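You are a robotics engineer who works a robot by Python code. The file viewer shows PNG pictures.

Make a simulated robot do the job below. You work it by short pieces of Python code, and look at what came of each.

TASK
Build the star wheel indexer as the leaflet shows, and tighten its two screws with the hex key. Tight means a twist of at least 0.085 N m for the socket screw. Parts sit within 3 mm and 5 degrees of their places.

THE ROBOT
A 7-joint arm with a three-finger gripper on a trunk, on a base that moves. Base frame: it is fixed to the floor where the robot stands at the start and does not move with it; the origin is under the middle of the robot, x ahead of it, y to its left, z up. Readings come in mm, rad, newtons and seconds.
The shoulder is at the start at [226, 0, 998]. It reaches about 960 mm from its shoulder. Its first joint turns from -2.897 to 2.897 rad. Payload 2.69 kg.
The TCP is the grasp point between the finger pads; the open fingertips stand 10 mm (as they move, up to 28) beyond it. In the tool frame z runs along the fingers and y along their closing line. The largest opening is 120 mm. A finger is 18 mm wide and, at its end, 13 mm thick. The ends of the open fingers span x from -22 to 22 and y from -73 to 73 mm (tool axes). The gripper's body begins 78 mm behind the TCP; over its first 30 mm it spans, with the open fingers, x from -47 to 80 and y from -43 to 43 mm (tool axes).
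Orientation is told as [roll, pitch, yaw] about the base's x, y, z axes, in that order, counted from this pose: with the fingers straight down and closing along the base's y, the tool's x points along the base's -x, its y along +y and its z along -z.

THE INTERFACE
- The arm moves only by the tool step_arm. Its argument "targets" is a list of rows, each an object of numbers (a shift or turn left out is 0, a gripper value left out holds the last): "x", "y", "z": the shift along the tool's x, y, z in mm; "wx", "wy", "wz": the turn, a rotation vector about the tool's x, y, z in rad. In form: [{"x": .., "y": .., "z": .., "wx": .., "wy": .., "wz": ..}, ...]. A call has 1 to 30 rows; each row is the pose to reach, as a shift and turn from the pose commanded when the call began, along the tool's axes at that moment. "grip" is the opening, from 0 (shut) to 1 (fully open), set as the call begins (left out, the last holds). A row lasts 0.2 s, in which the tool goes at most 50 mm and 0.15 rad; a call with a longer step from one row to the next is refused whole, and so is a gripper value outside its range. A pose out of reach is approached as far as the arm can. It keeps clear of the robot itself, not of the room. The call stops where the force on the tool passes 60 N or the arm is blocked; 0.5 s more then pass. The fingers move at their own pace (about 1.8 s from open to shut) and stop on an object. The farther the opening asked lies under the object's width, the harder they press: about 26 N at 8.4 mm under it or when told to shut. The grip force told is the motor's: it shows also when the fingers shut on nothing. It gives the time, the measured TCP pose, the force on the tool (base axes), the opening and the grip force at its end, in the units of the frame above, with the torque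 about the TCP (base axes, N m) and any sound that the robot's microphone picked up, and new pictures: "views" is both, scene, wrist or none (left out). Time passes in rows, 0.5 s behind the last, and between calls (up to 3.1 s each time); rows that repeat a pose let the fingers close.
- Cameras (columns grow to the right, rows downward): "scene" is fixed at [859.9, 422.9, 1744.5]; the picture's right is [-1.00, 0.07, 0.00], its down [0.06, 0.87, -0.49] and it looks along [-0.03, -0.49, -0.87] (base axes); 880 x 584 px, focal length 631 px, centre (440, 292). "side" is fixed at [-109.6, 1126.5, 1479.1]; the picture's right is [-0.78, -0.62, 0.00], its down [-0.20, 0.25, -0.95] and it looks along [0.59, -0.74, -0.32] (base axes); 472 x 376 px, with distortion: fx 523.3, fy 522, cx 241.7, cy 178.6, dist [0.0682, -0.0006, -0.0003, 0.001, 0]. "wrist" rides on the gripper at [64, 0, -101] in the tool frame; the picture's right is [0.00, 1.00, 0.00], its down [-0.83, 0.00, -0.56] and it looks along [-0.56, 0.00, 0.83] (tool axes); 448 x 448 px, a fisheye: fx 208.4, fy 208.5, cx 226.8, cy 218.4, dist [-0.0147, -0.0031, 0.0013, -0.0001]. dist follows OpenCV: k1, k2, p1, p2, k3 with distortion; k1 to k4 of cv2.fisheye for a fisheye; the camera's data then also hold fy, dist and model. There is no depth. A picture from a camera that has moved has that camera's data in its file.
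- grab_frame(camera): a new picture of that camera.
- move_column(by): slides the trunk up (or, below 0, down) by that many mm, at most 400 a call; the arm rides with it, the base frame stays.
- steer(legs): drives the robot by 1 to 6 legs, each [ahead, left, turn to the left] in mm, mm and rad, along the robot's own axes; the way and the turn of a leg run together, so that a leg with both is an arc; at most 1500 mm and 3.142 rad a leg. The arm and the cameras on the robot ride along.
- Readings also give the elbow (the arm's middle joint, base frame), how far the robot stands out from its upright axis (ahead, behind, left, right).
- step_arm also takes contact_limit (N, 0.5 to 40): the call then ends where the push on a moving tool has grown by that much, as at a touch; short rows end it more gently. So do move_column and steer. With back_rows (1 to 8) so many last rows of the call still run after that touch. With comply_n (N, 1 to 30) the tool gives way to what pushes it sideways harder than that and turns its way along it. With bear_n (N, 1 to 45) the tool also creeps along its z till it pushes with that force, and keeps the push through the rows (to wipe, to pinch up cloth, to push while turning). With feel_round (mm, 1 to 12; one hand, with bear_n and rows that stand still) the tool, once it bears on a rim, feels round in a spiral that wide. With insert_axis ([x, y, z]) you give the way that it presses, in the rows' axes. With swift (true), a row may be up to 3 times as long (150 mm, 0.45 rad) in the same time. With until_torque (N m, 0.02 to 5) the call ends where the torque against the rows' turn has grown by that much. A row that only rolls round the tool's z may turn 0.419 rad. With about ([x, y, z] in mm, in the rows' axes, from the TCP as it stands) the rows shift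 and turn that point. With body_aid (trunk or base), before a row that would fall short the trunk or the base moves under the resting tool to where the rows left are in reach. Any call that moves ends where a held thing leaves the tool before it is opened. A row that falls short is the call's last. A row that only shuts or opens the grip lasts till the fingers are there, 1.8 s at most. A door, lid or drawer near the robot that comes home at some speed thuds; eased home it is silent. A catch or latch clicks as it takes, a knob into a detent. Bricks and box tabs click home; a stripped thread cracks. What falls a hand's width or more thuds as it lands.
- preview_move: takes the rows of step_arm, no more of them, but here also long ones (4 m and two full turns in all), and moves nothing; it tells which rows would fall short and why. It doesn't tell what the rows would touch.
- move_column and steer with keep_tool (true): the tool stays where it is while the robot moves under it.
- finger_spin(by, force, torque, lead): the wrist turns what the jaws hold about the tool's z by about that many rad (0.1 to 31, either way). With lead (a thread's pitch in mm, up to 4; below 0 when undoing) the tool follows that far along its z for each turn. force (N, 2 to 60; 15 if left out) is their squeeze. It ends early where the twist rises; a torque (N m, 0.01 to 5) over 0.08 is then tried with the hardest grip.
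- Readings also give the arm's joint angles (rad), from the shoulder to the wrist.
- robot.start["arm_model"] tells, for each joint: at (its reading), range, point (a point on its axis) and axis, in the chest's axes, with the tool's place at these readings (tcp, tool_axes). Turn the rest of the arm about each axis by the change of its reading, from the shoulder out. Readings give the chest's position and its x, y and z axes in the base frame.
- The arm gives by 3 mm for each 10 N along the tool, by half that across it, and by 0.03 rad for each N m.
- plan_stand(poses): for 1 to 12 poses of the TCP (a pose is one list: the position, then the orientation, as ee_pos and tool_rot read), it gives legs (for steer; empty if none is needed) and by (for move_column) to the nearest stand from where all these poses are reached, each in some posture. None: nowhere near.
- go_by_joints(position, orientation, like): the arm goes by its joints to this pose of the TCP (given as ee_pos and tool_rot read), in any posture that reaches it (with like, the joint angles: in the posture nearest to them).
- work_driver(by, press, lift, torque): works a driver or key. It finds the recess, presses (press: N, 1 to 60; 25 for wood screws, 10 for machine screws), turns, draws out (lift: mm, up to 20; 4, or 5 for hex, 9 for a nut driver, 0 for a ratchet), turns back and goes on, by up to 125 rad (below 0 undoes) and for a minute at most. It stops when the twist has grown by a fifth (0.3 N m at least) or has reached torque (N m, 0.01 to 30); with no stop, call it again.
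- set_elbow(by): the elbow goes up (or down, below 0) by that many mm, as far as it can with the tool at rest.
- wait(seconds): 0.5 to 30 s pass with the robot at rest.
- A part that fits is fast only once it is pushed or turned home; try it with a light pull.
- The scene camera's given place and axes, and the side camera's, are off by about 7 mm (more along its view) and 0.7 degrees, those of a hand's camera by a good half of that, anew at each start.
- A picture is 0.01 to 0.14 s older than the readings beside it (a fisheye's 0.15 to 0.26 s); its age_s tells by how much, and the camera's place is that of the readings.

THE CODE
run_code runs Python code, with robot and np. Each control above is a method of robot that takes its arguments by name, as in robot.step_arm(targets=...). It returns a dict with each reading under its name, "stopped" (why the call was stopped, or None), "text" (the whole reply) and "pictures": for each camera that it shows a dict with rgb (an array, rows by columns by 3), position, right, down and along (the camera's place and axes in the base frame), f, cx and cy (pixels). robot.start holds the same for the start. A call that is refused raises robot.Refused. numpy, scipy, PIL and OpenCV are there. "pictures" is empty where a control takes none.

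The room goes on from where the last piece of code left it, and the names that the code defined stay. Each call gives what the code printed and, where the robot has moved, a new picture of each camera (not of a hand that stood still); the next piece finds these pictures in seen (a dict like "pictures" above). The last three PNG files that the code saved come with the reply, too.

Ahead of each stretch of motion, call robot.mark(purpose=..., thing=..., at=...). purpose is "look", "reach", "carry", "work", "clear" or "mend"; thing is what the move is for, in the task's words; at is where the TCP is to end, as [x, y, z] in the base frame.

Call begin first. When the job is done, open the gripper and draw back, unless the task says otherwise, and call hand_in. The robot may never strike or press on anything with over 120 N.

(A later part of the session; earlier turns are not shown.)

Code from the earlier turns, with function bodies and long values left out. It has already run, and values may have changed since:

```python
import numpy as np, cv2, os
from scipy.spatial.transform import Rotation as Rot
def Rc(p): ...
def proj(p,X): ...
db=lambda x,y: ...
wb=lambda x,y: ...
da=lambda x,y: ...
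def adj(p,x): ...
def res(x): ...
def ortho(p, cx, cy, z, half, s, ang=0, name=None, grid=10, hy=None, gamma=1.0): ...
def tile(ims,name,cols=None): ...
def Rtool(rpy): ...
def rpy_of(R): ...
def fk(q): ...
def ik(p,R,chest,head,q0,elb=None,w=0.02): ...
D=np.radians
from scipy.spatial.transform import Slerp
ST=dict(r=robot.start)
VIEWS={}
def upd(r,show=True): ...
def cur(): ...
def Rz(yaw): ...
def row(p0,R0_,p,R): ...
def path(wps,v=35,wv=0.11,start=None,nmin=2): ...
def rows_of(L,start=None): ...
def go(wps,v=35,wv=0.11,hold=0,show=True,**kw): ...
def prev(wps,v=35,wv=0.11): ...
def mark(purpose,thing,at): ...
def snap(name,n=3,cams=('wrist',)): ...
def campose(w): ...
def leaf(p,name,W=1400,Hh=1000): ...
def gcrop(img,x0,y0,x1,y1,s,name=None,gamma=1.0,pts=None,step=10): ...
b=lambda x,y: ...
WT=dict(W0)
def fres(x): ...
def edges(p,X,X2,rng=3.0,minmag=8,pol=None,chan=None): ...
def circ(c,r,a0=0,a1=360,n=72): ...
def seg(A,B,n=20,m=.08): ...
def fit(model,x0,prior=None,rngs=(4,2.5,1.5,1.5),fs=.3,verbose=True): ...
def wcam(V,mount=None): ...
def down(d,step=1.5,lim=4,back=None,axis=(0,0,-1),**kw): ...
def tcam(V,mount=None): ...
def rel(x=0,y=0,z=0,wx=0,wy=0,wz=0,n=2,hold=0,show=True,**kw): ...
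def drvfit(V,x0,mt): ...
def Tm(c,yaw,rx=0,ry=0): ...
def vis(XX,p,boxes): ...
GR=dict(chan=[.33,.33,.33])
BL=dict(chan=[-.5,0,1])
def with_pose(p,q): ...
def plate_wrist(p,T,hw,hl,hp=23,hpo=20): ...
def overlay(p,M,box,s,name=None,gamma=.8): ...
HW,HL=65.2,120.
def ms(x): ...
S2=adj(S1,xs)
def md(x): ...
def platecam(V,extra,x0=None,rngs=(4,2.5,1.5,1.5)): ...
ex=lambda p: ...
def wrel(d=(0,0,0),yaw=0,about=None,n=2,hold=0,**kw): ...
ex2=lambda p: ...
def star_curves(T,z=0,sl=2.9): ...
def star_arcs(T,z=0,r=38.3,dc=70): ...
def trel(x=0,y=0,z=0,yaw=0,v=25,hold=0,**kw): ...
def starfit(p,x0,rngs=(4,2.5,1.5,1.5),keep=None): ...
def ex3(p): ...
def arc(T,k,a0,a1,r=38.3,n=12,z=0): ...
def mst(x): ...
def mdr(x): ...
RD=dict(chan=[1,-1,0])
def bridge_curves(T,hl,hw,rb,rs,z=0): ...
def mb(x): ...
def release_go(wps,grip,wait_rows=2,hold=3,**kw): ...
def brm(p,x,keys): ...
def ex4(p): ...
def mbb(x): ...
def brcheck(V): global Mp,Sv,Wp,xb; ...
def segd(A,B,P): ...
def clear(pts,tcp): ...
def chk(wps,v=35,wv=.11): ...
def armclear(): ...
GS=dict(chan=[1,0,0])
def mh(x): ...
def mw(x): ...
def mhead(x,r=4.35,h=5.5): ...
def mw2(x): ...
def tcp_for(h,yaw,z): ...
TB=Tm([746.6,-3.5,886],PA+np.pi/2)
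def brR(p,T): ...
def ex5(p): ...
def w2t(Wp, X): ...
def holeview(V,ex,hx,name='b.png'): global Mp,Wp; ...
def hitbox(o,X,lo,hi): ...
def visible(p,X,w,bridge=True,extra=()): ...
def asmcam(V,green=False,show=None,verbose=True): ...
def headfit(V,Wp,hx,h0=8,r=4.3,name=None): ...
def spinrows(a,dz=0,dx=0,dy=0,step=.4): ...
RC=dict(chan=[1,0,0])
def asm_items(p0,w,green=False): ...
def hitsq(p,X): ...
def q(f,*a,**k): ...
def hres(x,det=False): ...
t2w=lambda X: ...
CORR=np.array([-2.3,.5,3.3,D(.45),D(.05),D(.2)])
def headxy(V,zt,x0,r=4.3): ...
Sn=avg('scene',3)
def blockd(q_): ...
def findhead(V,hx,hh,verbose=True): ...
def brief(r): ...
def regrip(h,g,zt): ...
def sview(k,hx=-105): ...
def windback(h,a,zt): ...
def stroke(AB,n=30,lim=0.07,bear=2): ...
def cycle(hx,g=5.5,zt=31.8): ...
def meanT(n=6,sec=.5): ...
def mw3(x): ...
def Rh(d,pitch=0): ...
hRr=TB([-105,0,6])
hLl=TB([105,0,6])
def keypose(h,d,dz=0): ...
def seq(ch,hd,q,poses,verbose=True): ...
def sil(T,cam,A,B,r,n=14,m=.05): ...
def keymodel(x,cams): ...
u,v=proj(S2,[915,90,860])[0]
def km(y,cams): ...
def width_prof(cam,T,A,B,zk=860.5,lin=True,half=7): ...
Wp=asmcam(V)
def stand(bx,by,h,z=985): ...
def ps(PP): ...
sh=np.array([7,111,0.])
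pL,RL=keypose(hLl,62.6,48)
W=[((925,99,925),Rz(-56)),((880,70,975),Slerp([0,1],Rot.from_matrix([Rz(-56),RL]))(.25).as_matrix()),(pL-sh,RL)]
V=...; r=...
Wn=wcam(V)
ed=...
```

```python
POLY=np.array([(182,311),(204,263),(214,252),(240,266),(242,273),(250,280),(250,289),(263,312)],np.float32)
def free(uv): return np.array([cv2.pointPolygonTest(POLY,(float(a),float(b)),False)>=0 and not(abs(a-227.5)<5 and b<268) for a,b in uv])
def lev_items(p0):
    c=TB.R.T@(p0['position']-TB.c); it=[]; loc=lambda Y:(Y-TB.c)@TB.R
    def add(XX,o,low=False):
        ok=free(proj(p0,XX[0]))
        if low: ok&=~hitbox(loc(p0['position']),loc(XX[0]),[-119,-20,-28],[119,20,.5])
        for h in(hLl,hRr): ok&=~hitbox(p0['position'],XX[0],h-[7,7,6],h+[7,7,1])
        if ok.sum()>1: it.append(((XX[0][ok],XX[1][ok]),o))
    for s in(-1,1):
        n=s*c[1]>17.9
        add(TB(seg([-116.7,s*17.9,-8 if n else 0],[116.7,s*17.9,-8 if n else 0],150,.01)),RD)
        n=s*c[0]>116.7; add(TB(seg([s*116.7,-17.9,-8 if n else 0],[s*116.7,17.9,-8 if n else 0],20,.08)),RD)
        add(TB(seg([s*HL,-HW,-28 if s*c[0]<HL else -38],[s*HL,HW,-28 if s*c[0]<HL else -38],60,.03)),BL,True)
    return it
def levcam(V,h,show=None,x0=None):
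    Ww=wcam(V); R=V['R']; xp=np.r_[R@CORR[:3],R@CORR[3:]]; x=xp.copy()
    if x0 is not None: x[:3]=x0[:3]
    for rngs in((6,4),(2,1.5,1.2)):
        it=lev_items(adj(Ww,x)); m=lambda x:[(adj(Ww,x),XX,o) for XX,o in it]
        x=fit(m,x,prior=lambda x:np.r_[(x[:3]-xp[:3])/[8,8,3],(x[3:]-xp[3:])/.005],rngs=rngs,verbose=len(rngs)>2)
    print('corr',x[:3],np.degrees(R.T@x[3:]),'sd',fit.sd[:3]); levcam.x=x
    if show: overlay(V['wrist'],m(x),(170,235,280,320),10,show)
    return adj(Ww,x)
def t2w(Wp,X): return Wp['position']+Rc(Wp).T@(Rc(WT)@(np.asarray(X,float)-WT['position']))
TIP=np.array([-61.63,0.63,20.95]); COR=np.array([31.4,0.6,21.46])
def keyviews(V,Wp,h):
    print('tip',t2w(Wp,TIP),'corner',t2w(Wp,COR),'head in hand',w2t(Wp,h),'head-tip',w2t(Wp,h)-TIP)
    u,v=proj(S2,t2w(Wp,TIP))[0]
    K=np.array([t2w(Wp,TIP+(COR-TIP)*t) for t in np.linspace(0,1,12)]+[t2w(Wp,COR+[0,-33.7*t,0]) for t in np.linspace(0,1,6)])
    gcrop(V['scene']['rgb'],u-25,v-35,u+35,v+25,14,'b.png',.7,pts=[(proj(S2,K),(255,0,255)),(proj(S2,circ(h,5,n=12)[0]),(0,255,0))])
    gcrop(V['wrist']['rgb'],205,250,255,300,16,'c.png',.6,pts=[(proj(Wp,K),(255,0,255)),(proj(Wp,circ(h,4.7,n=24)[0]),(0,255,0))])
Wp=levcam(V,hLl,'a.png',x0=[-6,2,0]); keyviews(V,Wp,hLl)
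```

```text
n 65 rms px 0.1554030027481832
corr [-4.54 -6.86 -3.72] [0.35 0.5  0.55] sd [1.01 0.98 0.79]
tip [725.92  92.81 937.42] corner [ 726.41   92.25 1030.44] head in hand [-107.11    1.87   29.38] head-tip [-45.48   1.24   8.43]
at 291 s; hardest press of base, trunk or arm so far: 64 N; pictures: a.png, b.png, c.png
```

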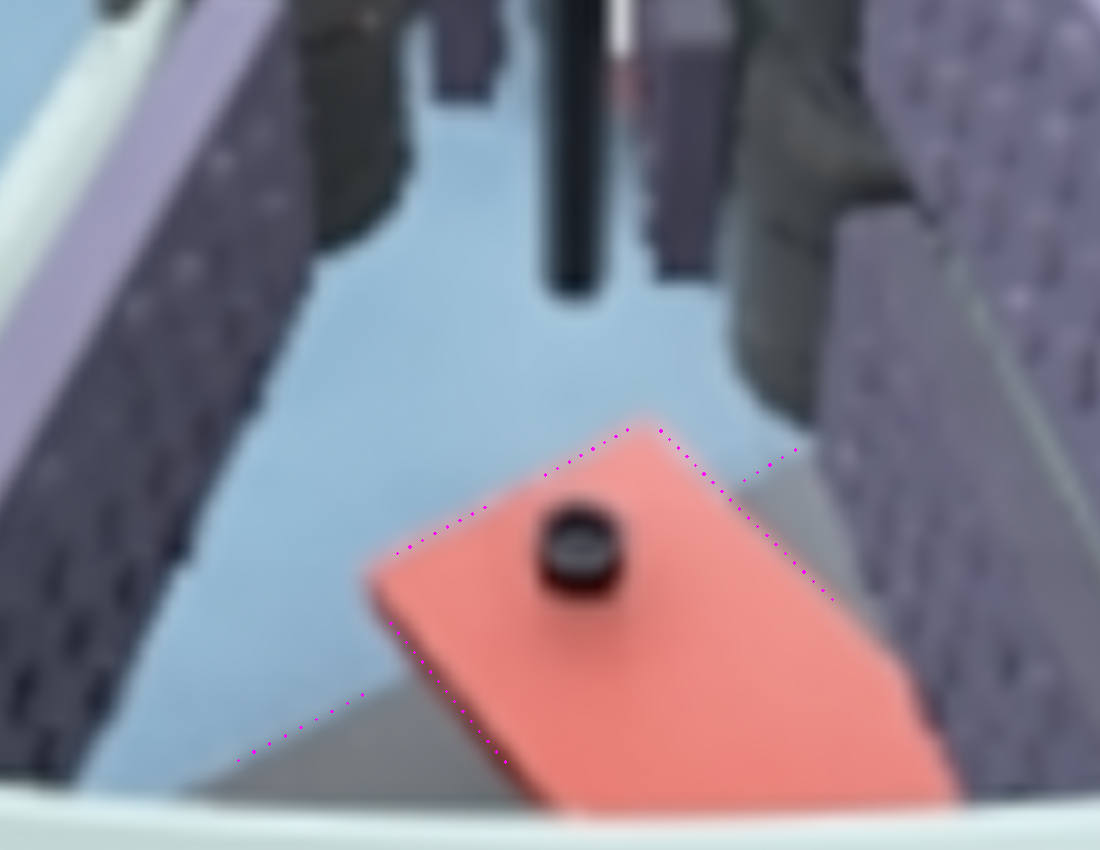

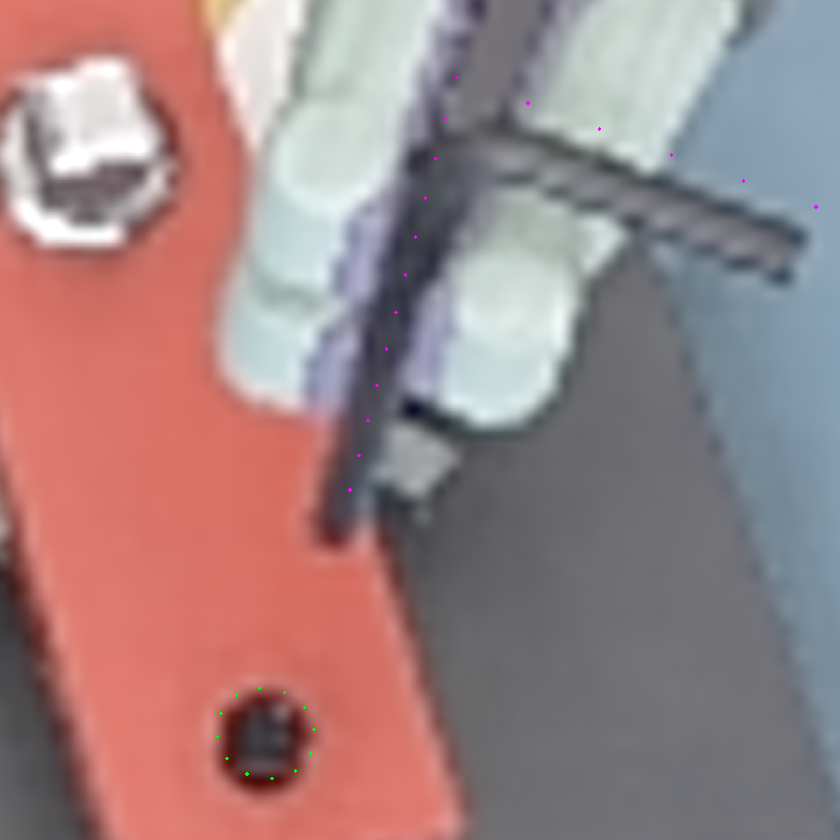

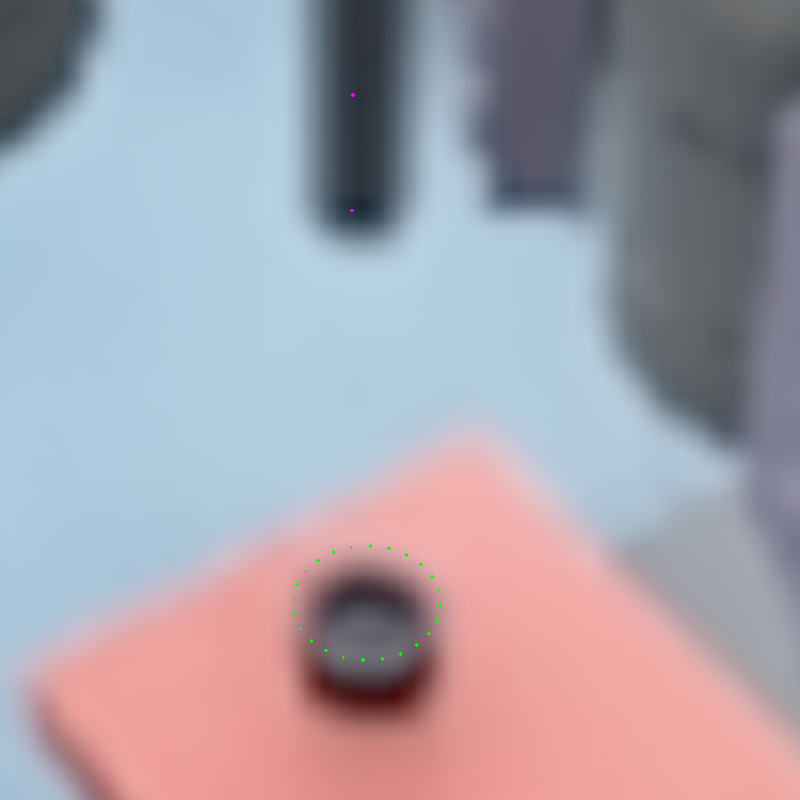

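```python
def lev_items(p0):
    c=TB.R.T@(p0['position']-TB.c); it=[]; loc=lambda Y:(Y-TB.c)@TB.R
    def add(XX,o,low=False):
        ok=free(proj(p0,XX[0]))
        if low: ok&=~hitbox(loc(p0['position']),loc(XX[0]),[-120,-21,-28],[120,21,.5])
        for h in(hLl,hRr): ok&=~hitbox(p0['position'],XX[0],h-[7,7,6],h+[7,7,1])
        if ok.sum()>1: it.append(((XX[0][ok],XX[1][ok]),o))
    for s in(-1,1):
        n=s*c[1]>17.9; add(TB(seg([-116.7,s*17.9,0],[116.7,s*17.9,0],150,.01)),dict(RC,minmag=6) if n else RD)
        n=s*c[0]>116.7; add(TB(seg([s*116.7,-17.9,0],[s*116.7,17.9,0],20,.08)),dict(RC,minmag=6) if n else RD)
        add(TB(seg([s*HL,-HW,-28],[s*HL,HW,-28],60,.03)),dict(GR,minmag=5),True)
        add(TB(seg([-HL,s*HW,-28],[HL,s*HW,-28],100,.03)),dict(GR,minmag=5),True)
    return it
I3=lambda X:np.asarray(X,float)
def keyscene(Wp,Sn,e=0,tipok=True,rk=2.75,roll=0):
    o=WT['position']; sc=lambda X:t2w(Wp,o+(X-o)*(1+e/120))
    A=sc(TIP);B=sc(COR);C=sc(COR+33.7*np.array([0,-np.cos(roll),np.sin(roll)])); M=[]; u=(B-A)/np.linalg.norm(B-A); w=(C-B)/np.linalg.norm(C-B)
    for XX in sil(I3,Sn,A+3*u,A+24*u,rk,8): M.append((Sn,XX,GS))
    for XX in sil(I3,Sn,B+12*w,C-2*w,rk,12): M.append((Sn,XX,GS))
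    v=Sn['position']-A; n=np.cross(u,v); n/=np.linalg.norm(n); m_=np.cross(n,u)
    M.append((Sn,seg(C-np.cross(n,v)/np.linalg.norm(v),C+np.cross(n,v)/np.linalg.norm(v),3),GS))
    if tipok: M.append((Sn,seg(A+2.4*m_-.7*n,A+2.4*m_+.7*n,4),GS))
    return M
def joint(V,h,x0,tipok=True,head=True):
    Ww=wcam(V); R=V['R']; xp=np.r_[R@CORR[:3],R@CORR[3:],0,0,0]; x=xp.copy(); x[:len(x0)]=x0; Sn=dict(S2); Sn['rgb']=V['scene']['rgb']
    for rngs in((3,2),(2,1.5,1.2)):
        it=lev_items(adj(Ww,x)); m=lambda x:[(adj(Ww,x),XX,o) for XX,o in it]+keyscene(adj(Ww,x),Sn,x[6],tipok,2.75+x[7],x[8])
        x=fit(m,x,prior=lambda x:(x-xp)/[8,8,4,.007,.007,.007,.8,.3,.03],rngs=rngs,verbose=len(rngs)>2)
    print('corr',x[:3],np.degrees(R.T@x[3:6]),'e',x[6:8],'roll',np.degrees(x[8]),'sd',fit.sd[[0,1,2,6]]); joint.x=x
    Wp=adj(Ww,x); o=WT['position']; tip=t2w(Wp,o+(TIP-o)*(1+x[6]/120)); cor=t2w(Wp,o+(COR-o)*(1+x[6]/120)); print('tip',tip,'lean',cor-tip,'head-tip base',h-tip,'hand',R.T@(h-tip))
    M=m(x); u,v=proj(S2,tip)[0]
    a=gcrop(V['wrist']['rgb'],180,245,270,320,8,None,.8,pts=[(proj(q,XX[0]),(255,0,255)) for q,XX,o in M if q is not Sn]+[(proj(Wp,circ(h,4.7,n=24)[0]),(0,255,0)),(proj(Wp,circ(h-[0,0,6],4.7,n=24)[0]),(0,255,255))])
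    b=gcrop(Sn['rgb'],u-17,v-35,u+38,v+20,12,None,.8,pts=[(proj(q,XX[0]),(255,0,255)) for q,XX,o in M if q is Sn]+[(proj(S2,circ(h,4.7,n=16)[0]),(0,255,0))])
    tile([a,b],'a.png'); return Wp,tip
Wp,tip=joint(V,hLl,[-3,-3,-5])
```

```text
n 110 rms px 0.18554907799395526
corr [-3.1  -2.35 -9.38] [0.37 0.53 0.15] e [-1.92  0.01] roll -0.2265087442914989 sd [0.51 0.52 0.79 0.4 ]
tip [727.23  95.25 933.84] lean [-0.11 -0.31 91.54] head-tip base [  3.45   5.03 -41.84] hand [-41.84   0.7    6.06]
at 291 s; hardest press of base, trunk or arm so far: 64 N; pictures: a.png
```

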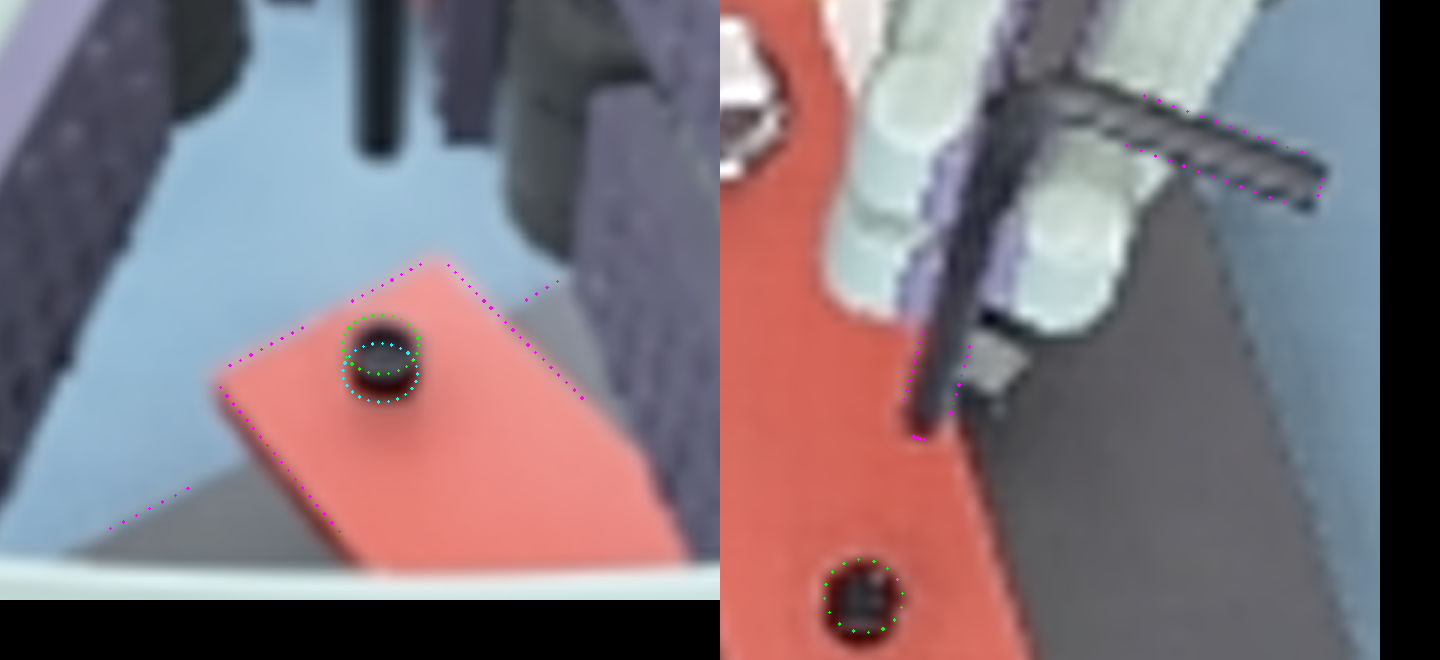

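```python
p,R=cur()
mark('reach','left screw',p+[3.4,5,-45])
r=go([(p+[3.45,5.0,-35.5],Rh(62.6))],v=15,hold=3)
V=snap('key5',12,cams=('wrist','scene')); x5=joint.x.copy(); x5[6]=0; x5[2]+=1.5
Wp,tip=joint(V,hLl,x5)
gcrop(V['wrist']['rgb'],212,252,244,284,25,'b.png',.6)
u,v=proj(S2,hLl)[0]; gcrop(V['scene']['rgb'],u-12,v-18,u+16,v+10,28,'c.png',.6)
```

```text
t 292.6 pos [723.1, 84.8, 964.8] rot [ 83.42  89.78 -33.46] F [0.2, 1.0, -0.5] T [-0.01, 0.01, -0.02] w 5.9 gf 24.5 stop None
   q [ 1.01  1.08 -1.17  1.75 -0.48  1.54 -1.14] elb [324.3, 41.3, 828.6] chest [369.2, 435.7, 984.4]
   > mean force: [-0.16, 0.02, -0.25]
   > joints allow a turn about the tool's z of: [5.236, -2.269]
   > hardest press of base, trunk or arm so far: 64 N
   > stops so far: 2
n 88 rms px 0.17370563687632196
corr [-1.25 -2.89 -7.84] [ 0.66  0.64 -0.05] e [-0.99 -0.3 ] roll -2.097387188948904 sd [0.53 0.64 0.96 0.53]
tip [731.09 101.12 897.72] lean [-0.62 -0.22 92.26] head-tip base [-0.41 -0.84 -5.72] hand [-5.72 -0.01 -0.93]
at 293 s; hardest press of base, trunk or arm so far: 64 N; pictures: scene, wrist, side, a.png, b.png, c.png
```

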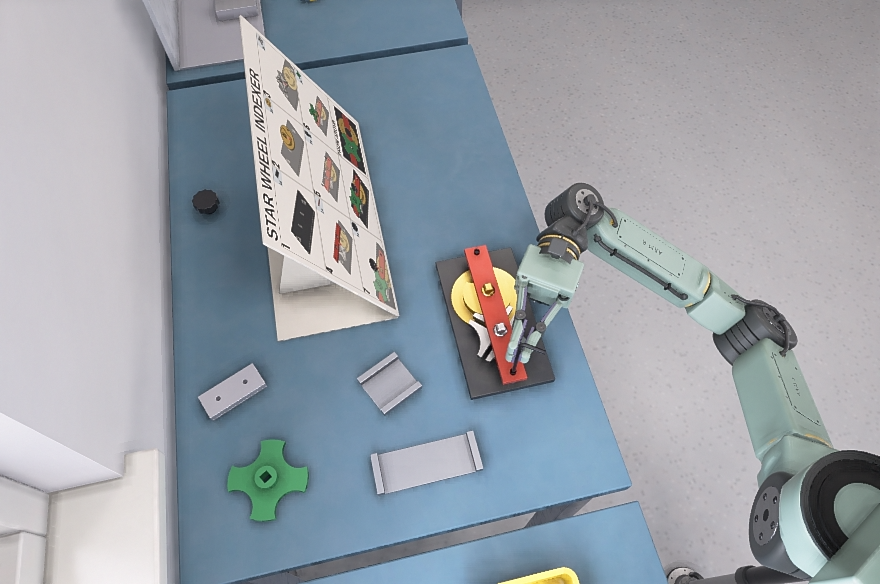

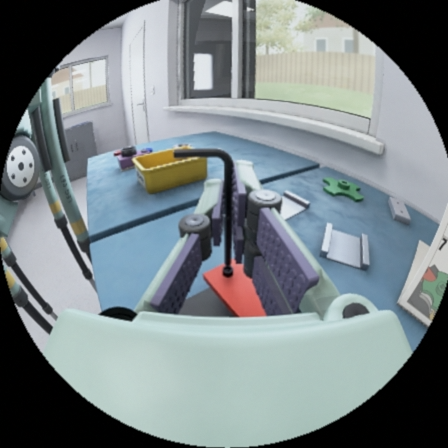

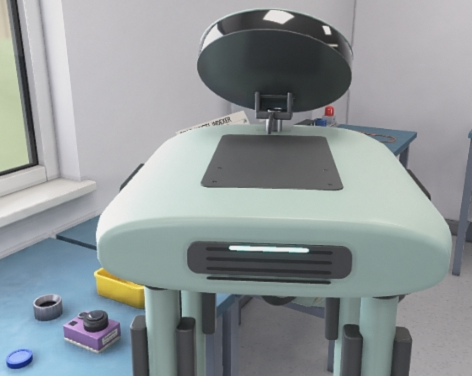

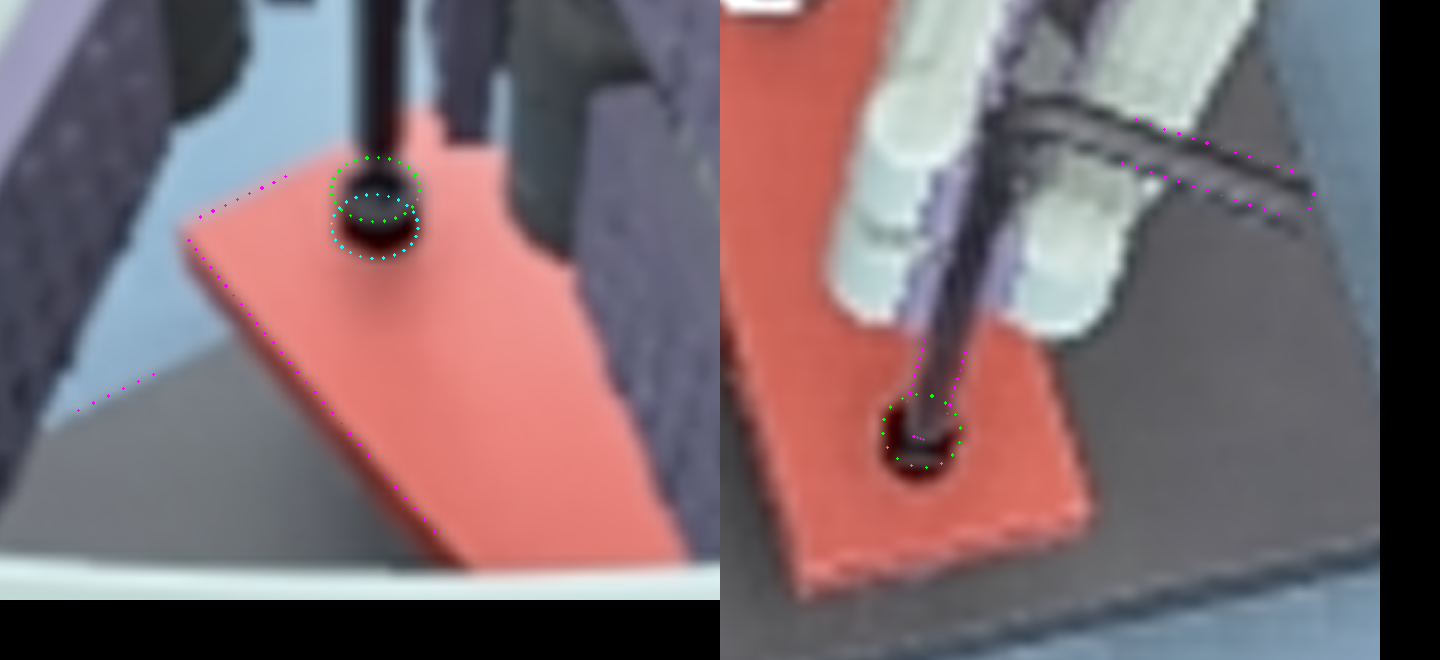

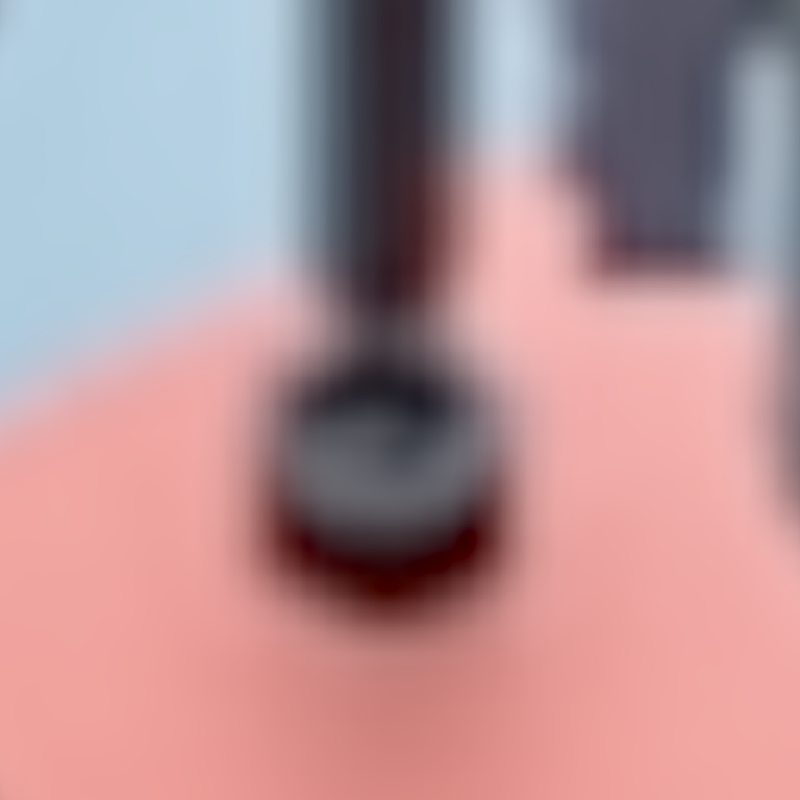

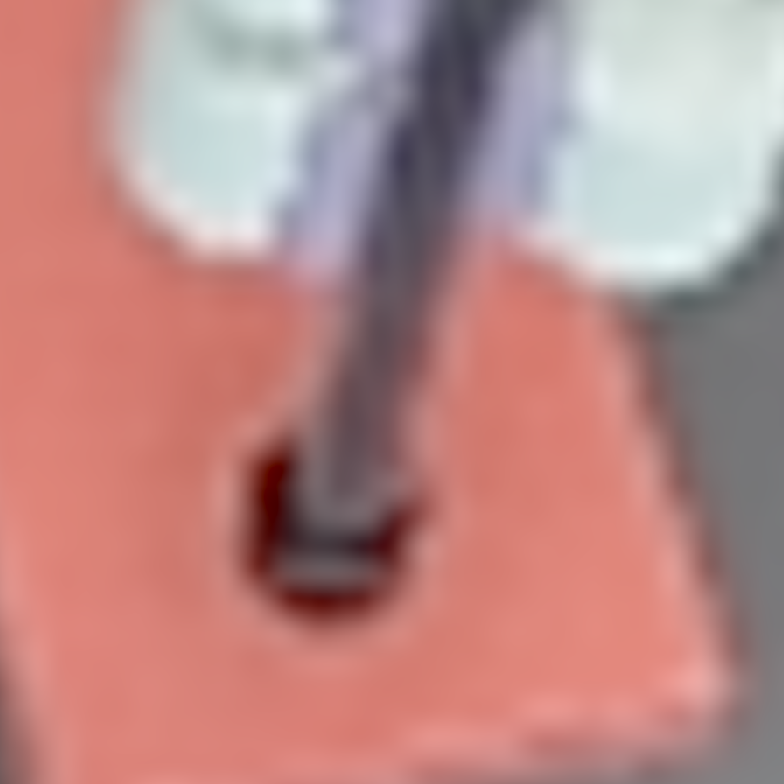

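```python
mark('work','left screw',cur()[0]+[0,0,-10])
T=[dict(x=-1.5,z=-.7),dict(x=-3,z=-1.1)]+[dict(x=-3-.8*i,z=-1.1) for i in range(1,11)]
z0=cur()[0][2]
r=upd(robot.step_arm(targets=T,contact_limit=2.5))
robot.wait(seconds=.5)
V=snap('key6',12,cams=('wrist','scene'))
def keypics(V,h):
    a=gcrop(V['wrist']['rgb'],212,248,244,280,20,None,.6)
    u,v=proj(S2,h)[0]; b=gcrop(V['scene']['rgb'],u-12,v-18,u+16,v+10,23,None,.6); tile([a,b],'b.png')
keypics(V,hLl)
```

```text
t 295.2 pos [723.4, 84.8, 956.1] rot [101.18  89.84 -15.93] F [-0.6, -0.3, 2.0] T [0.0, -0.01, 0.01] w 5.9 gf 25.0 stop None
   q [ 1.01  1.06 -1.18  1.74 -0.49  1.55 -1.15] elb [326.5, 45.3, 820.9] chest [369.2, 435.7, 984.4]
   > joints allow a turn about the tool's z of: [5.236, -2.269]
   > hardest press of base, trunk or arm so far: 64 N
   > stops so far: 2
at 296 s; hardest press of base, trunk or arm so far: 64 N; pictures: scene, wrist, side, b.png
```

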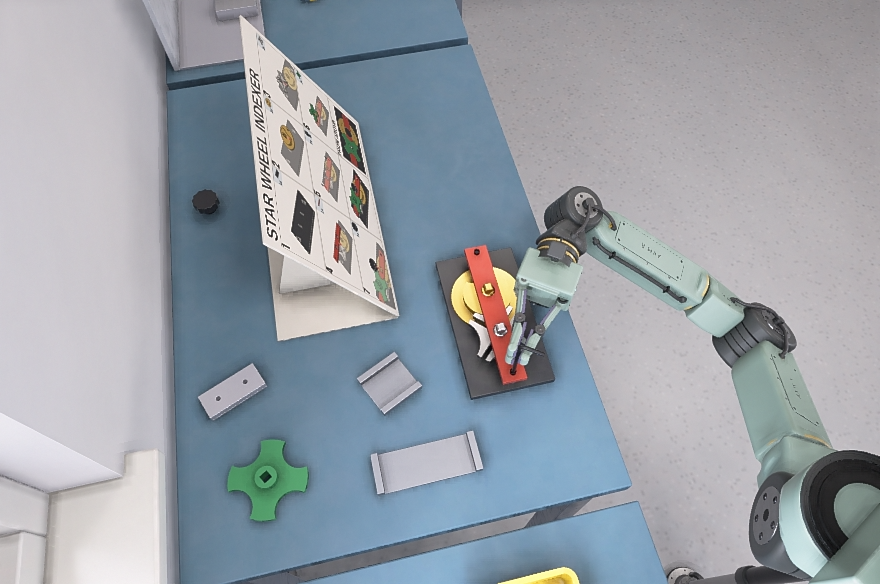

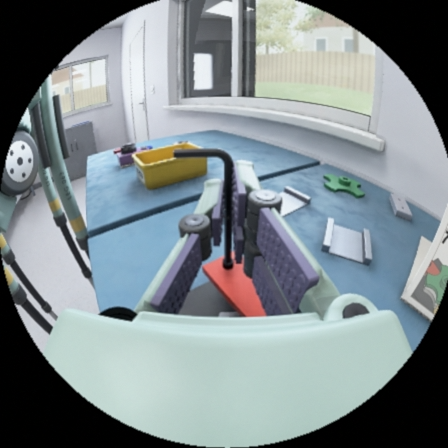

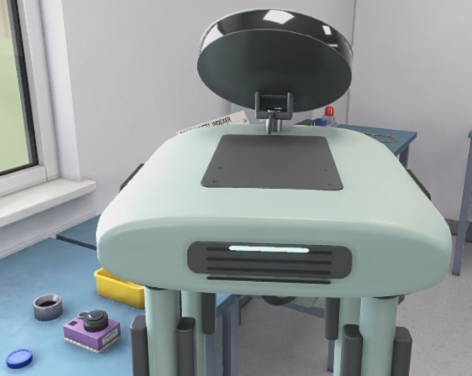

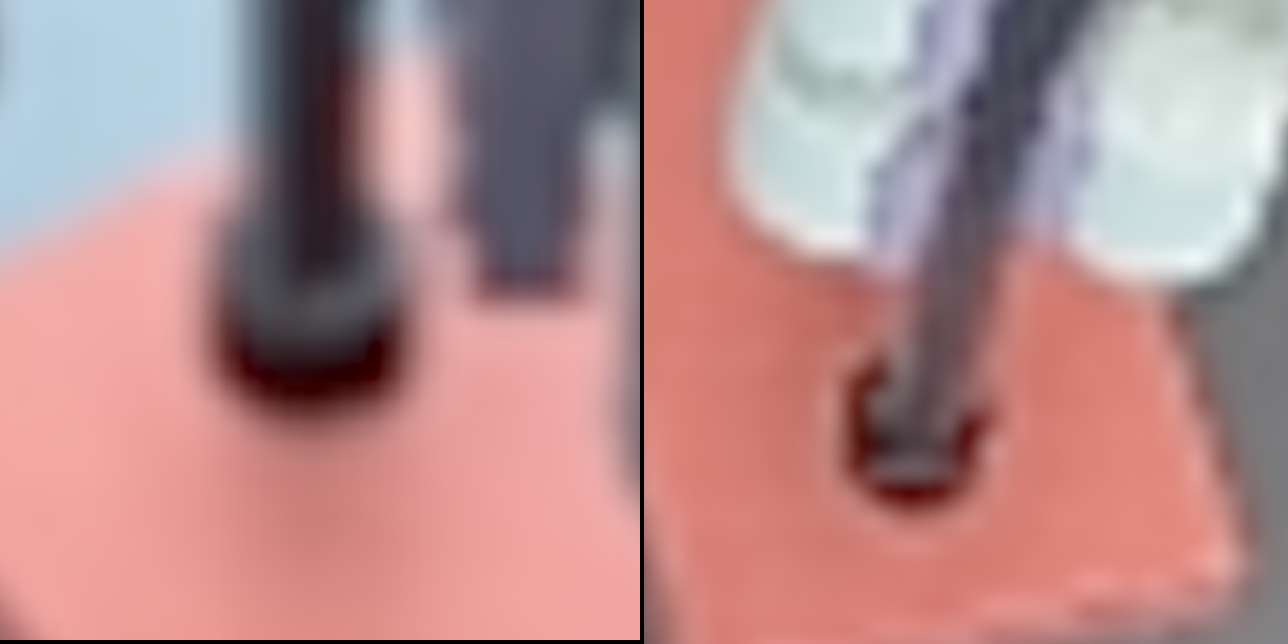

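```python
KZ=19.7
def azim(): R=cur()[1]; return round(float(np.degrees(np.arctan2(R[1,2],R[0,2]))),1)
def twist(n=4):
    R_=[robot.wait(seconds=.5) for _ in range(n)]; ST['r']=R_[-1]; p,R=cur()
    T_=np.array([x['ft_torque'] for x in R_]); F_=np.array([x['force'] for x in R_]); t=T_[:,2]-np.cross(KZ/1000*R[:,2],F_)[:,2]
    print('d',azim(),'twist',t.round(3),'mean',t.mean().round(3),'F hand',(R.T@F_.mean(0)).round(2),'T hand',(R.T@T_.mean(0)).round(3),'w',R_[-1]['width'],'gf',R_[-1]['gripper_force'],'pos',p); return t.mean(),R.T@F_.mean(0)
def kturn(deg,n,dx=0,dy=0,dz=0,hold=0,**kw):
    T=[dict(wx=float(-D(deg)*(i+1)/n),x=float(dx*(i+1)/n),y=float(dy*(i+1)/n),z=float(dz*(i+1)/n)) for i in range(n)]
    r=robot.step_arm(targets=T+[T[-1]]*hold,about=[0,0,KZ],**kw); ST['r']=r; p,R=cur(); F=np.array(r['force']); T_=np.array(r['ft_torque'])
    print('t',r['time_s'],'d',azim(),'pos',p,'F hand',(R.T@F).round(1),'twist',round(T_[2]-np.cross(KZ/1000*R[:,2],F)[2],3),'q',np.round(r['joint angles'],2),[l for l in r['text'].split('\n') if l.startswith(('mean','stopped','sound','heard','row'))],r['stopped']); return r
r=kturn(17,12,until_torque=.1,contact_limit=6)
print(r['text'])
twist(2)
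V=snap('key7',8,cams=('wrist','scene')); keypics(V,hLl)
```

```text
t 298.5 d 45.6 pos [718.7  87.6 956.2] F hand [ 2.6 -0.5  0.7] twist -0.02 q [ 1.23  1.   -1.23  1.98 -0.61  1.27 -1.06] [] None
time_s: 298.5
ee_pos: [718.7, 87.6, 956.2]
tool_rot: [2.75, 1.565, 0.405]
force: [0.1, 0.8, 2.6]
ft_torque: [0.06, -0.05, -0.01]
width: 5.9
gripper_force: 25.2
joint angles: [1.225, 0.998, -1.234, 1.976, -0.614, 1.269, -1.061]
elbow: [273.8, 86.2, 801.0]
joints allow a turn about the tool's z of: [5.236, -2.269]
trunk travel left (down, up): [-562.0, 51.0]
robot x, y, heading: [297.3, 541.6, -0.971]
stands out: [713.0, 306.0, 306.0, 358.0]
chest position: [369.1, 435.8, 984.1]
chest axes: [[0.5647, -0.8253, 0.0003], [0.8253, 0.5647, 0.0], [-0.0002, 0.0002, 1.0]]
hardest press of base, trunk or arm so far: 64 N
stops so far: 2
d 45.5 twist [-0.   -0.05] mean -0.026 F hand [ 3.15 -0.28  0.23] T hand [-0.02  0.06 -0.03] w 5.9 gf 25.1 pos [718.7  87.5 956.2]
at 299 s; hardest press of base, trunk or arm so far: 64 N; pictures: scene, wrist, side, b.png
```

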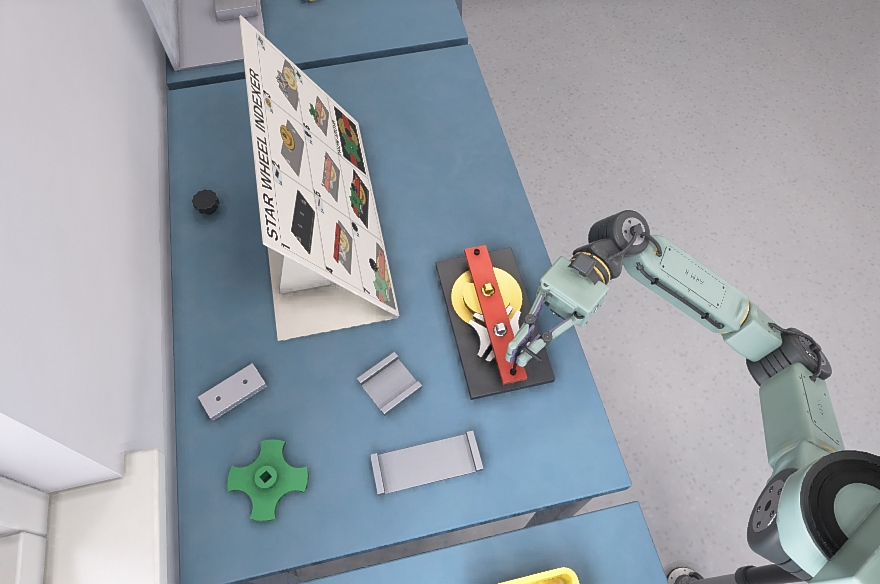

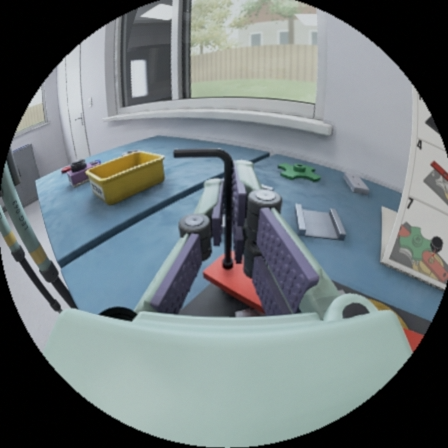

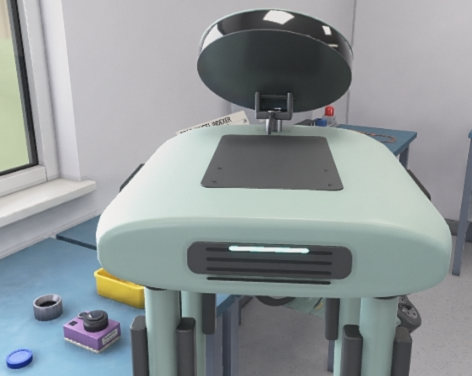

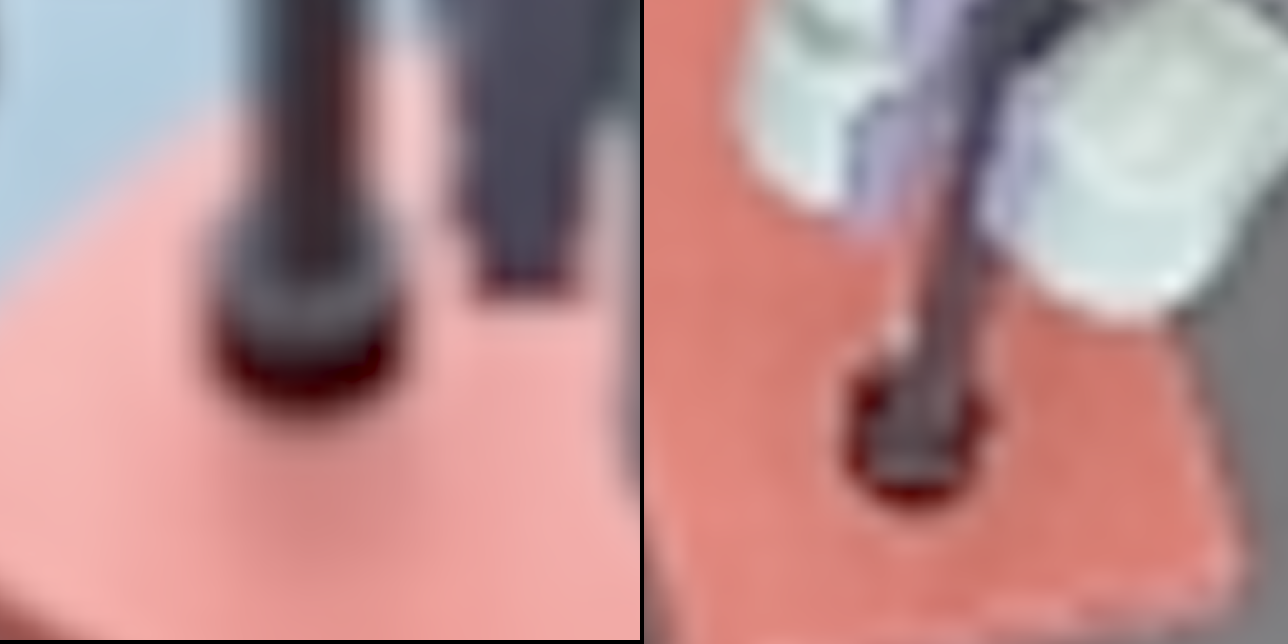

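```python
r=kturn(14,14,until_torque=.11,contact_limit=6)
twist(3)
V=snap('key8',8,cams=('wrist','scene')); keypics(V,hLl)
```

```text
t 302.8 d 31.4 pos [715.4  89.6 955.9] F hand [3.4 0.5 0.1] twist -0.0 q [ 1.4   0.96 -1.3   2.17 -0.76  1.04 -0.96] [] None
d 31.6 twist [-0.01  0.02  0.05] mean 0.018 F hand [ 3.3  -0.23  0.68] T hand [0.02 0.09 0.  ] w 5.9 gf 25.4 pos [715.5  89.4 955.9]
at 304 s; hardest press of base, trunk or arm so far: 64 N; pictures: scene, wrist, side, b.png
```

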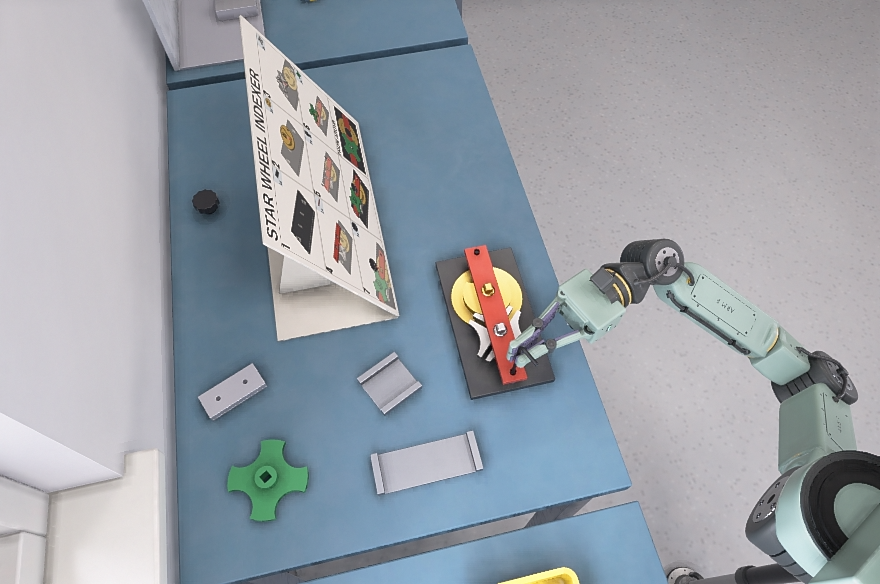

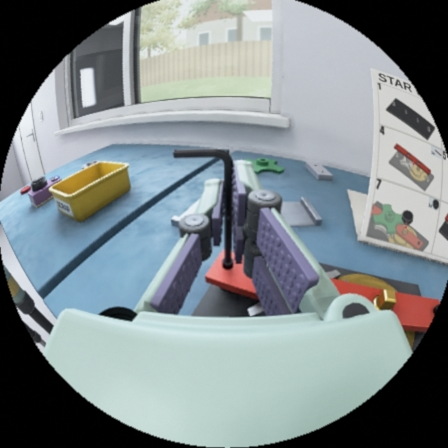

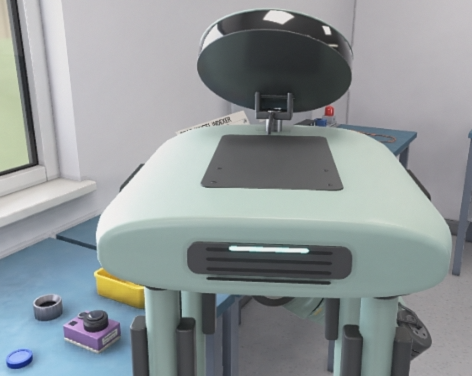

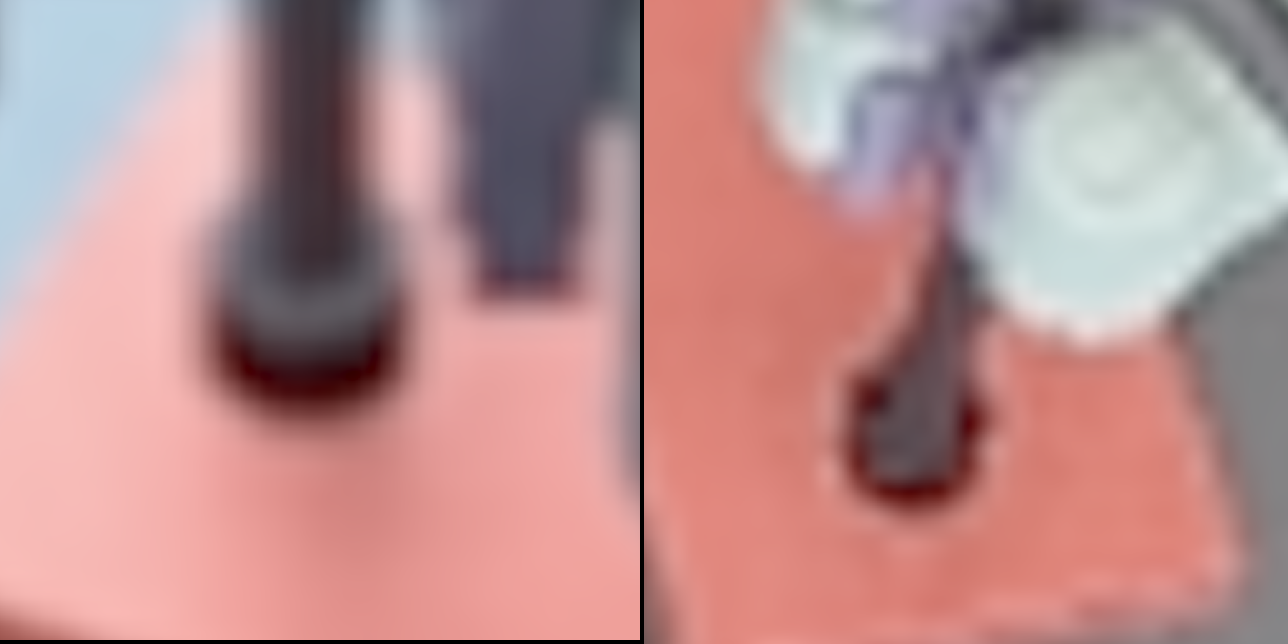

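```python
def keyroll(V,x0=(0,0,0)):
    p=tcam(V)
    def m(x):
        B=COR+[x[1],0,0]; w=np.array([0,-np.cos(x[0]),np.sin(x[0])]); C=B+33.7*w
        return [(p,XX,GR) for XX in sil(I3,p,B+9*w,C-1.5*w,2.7+x[2],16)]+[(p,seg(C-[1.2,0,0],C+[1.2,0,0],4),GR)]
    x=fit(m,x0,prior=lambda x:np.r_[x[1]/1.,x[2]/.3],rngs=(2.5,1.5,1.2),verbose=False); return np.round([np.degrees(x[0]),x[1],x[2]],2)
for k in('key3','key4','key5','key6','key7','key8'): print(k,keyroll(VIEWS[k]))
tile([gcrop(VIEWS[k]['wrist']['rgb'],168,140,240,170,10,None,.7) for k in('key6','key7','key8')],'a.png',1)
```

```text
key3 [ 0.53 -0.2  -0.06]
key4 [ 1.2  -0.42 -0.1 ]
key5 [ 2.1  -0.37 -0.15]
key6 [ 1.49 -0.34 -0.24]
key7 [ 0.95 -0.59 -0.34]
key8 [-0.02 -0.62 -0.39]
at 304 s; hardest press of base, trunk or arm so far: 64 N; pictures: a.png
```

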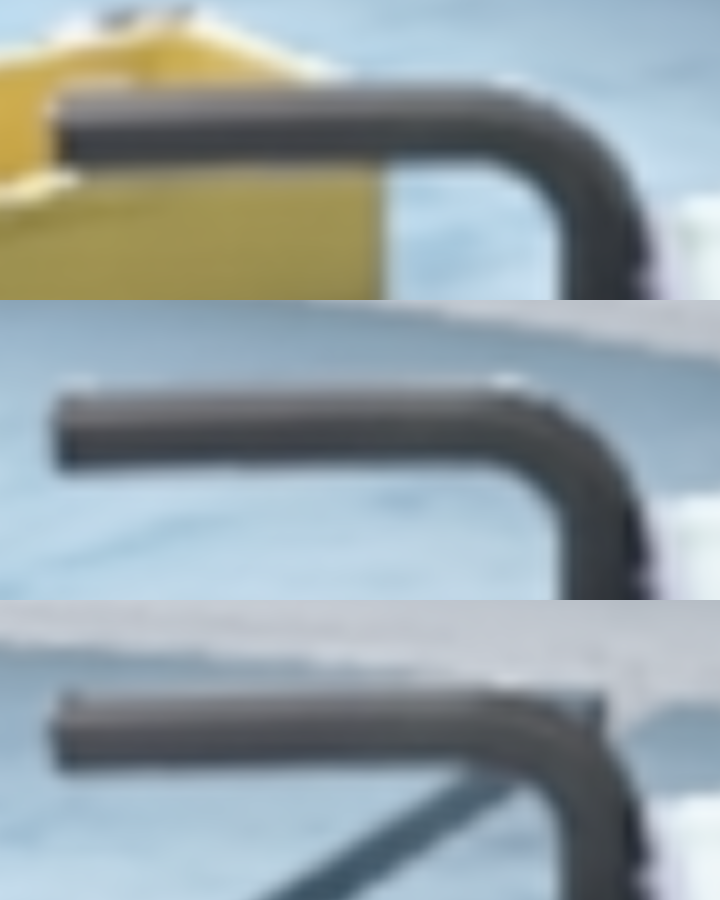

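```python
r=kturn(6,10,until_torque=.11,contact_limit=6)
twist(3)
V=snap('key9',8,cams=('wrist','scene')); keypics(V,hLl); print(keyroll(V))
```

```text
t 306.6 d 25.6 pos [714.4  92.1 955.8] F hand [ 3.8  1.9 -0.5] twist -0.043 q [ 1.47  0.95 -1.34  2.25 -0.84  0.94 -0.89] [] None
d 25.6 twist [0.03 0.02 0.03] mean 0.027 F hand [4.29 0.56 0.7 ] T hand [ 0.02  0.07 -0.05] w 5.9 gf 25.2 pos [714.1  92.1 955.7]
[-0.84 -0.46 -0.29]
at 308 s; hardest press of base, trunk or arm so far: 64 N; pictures: scene, wrist, side, b.png
```

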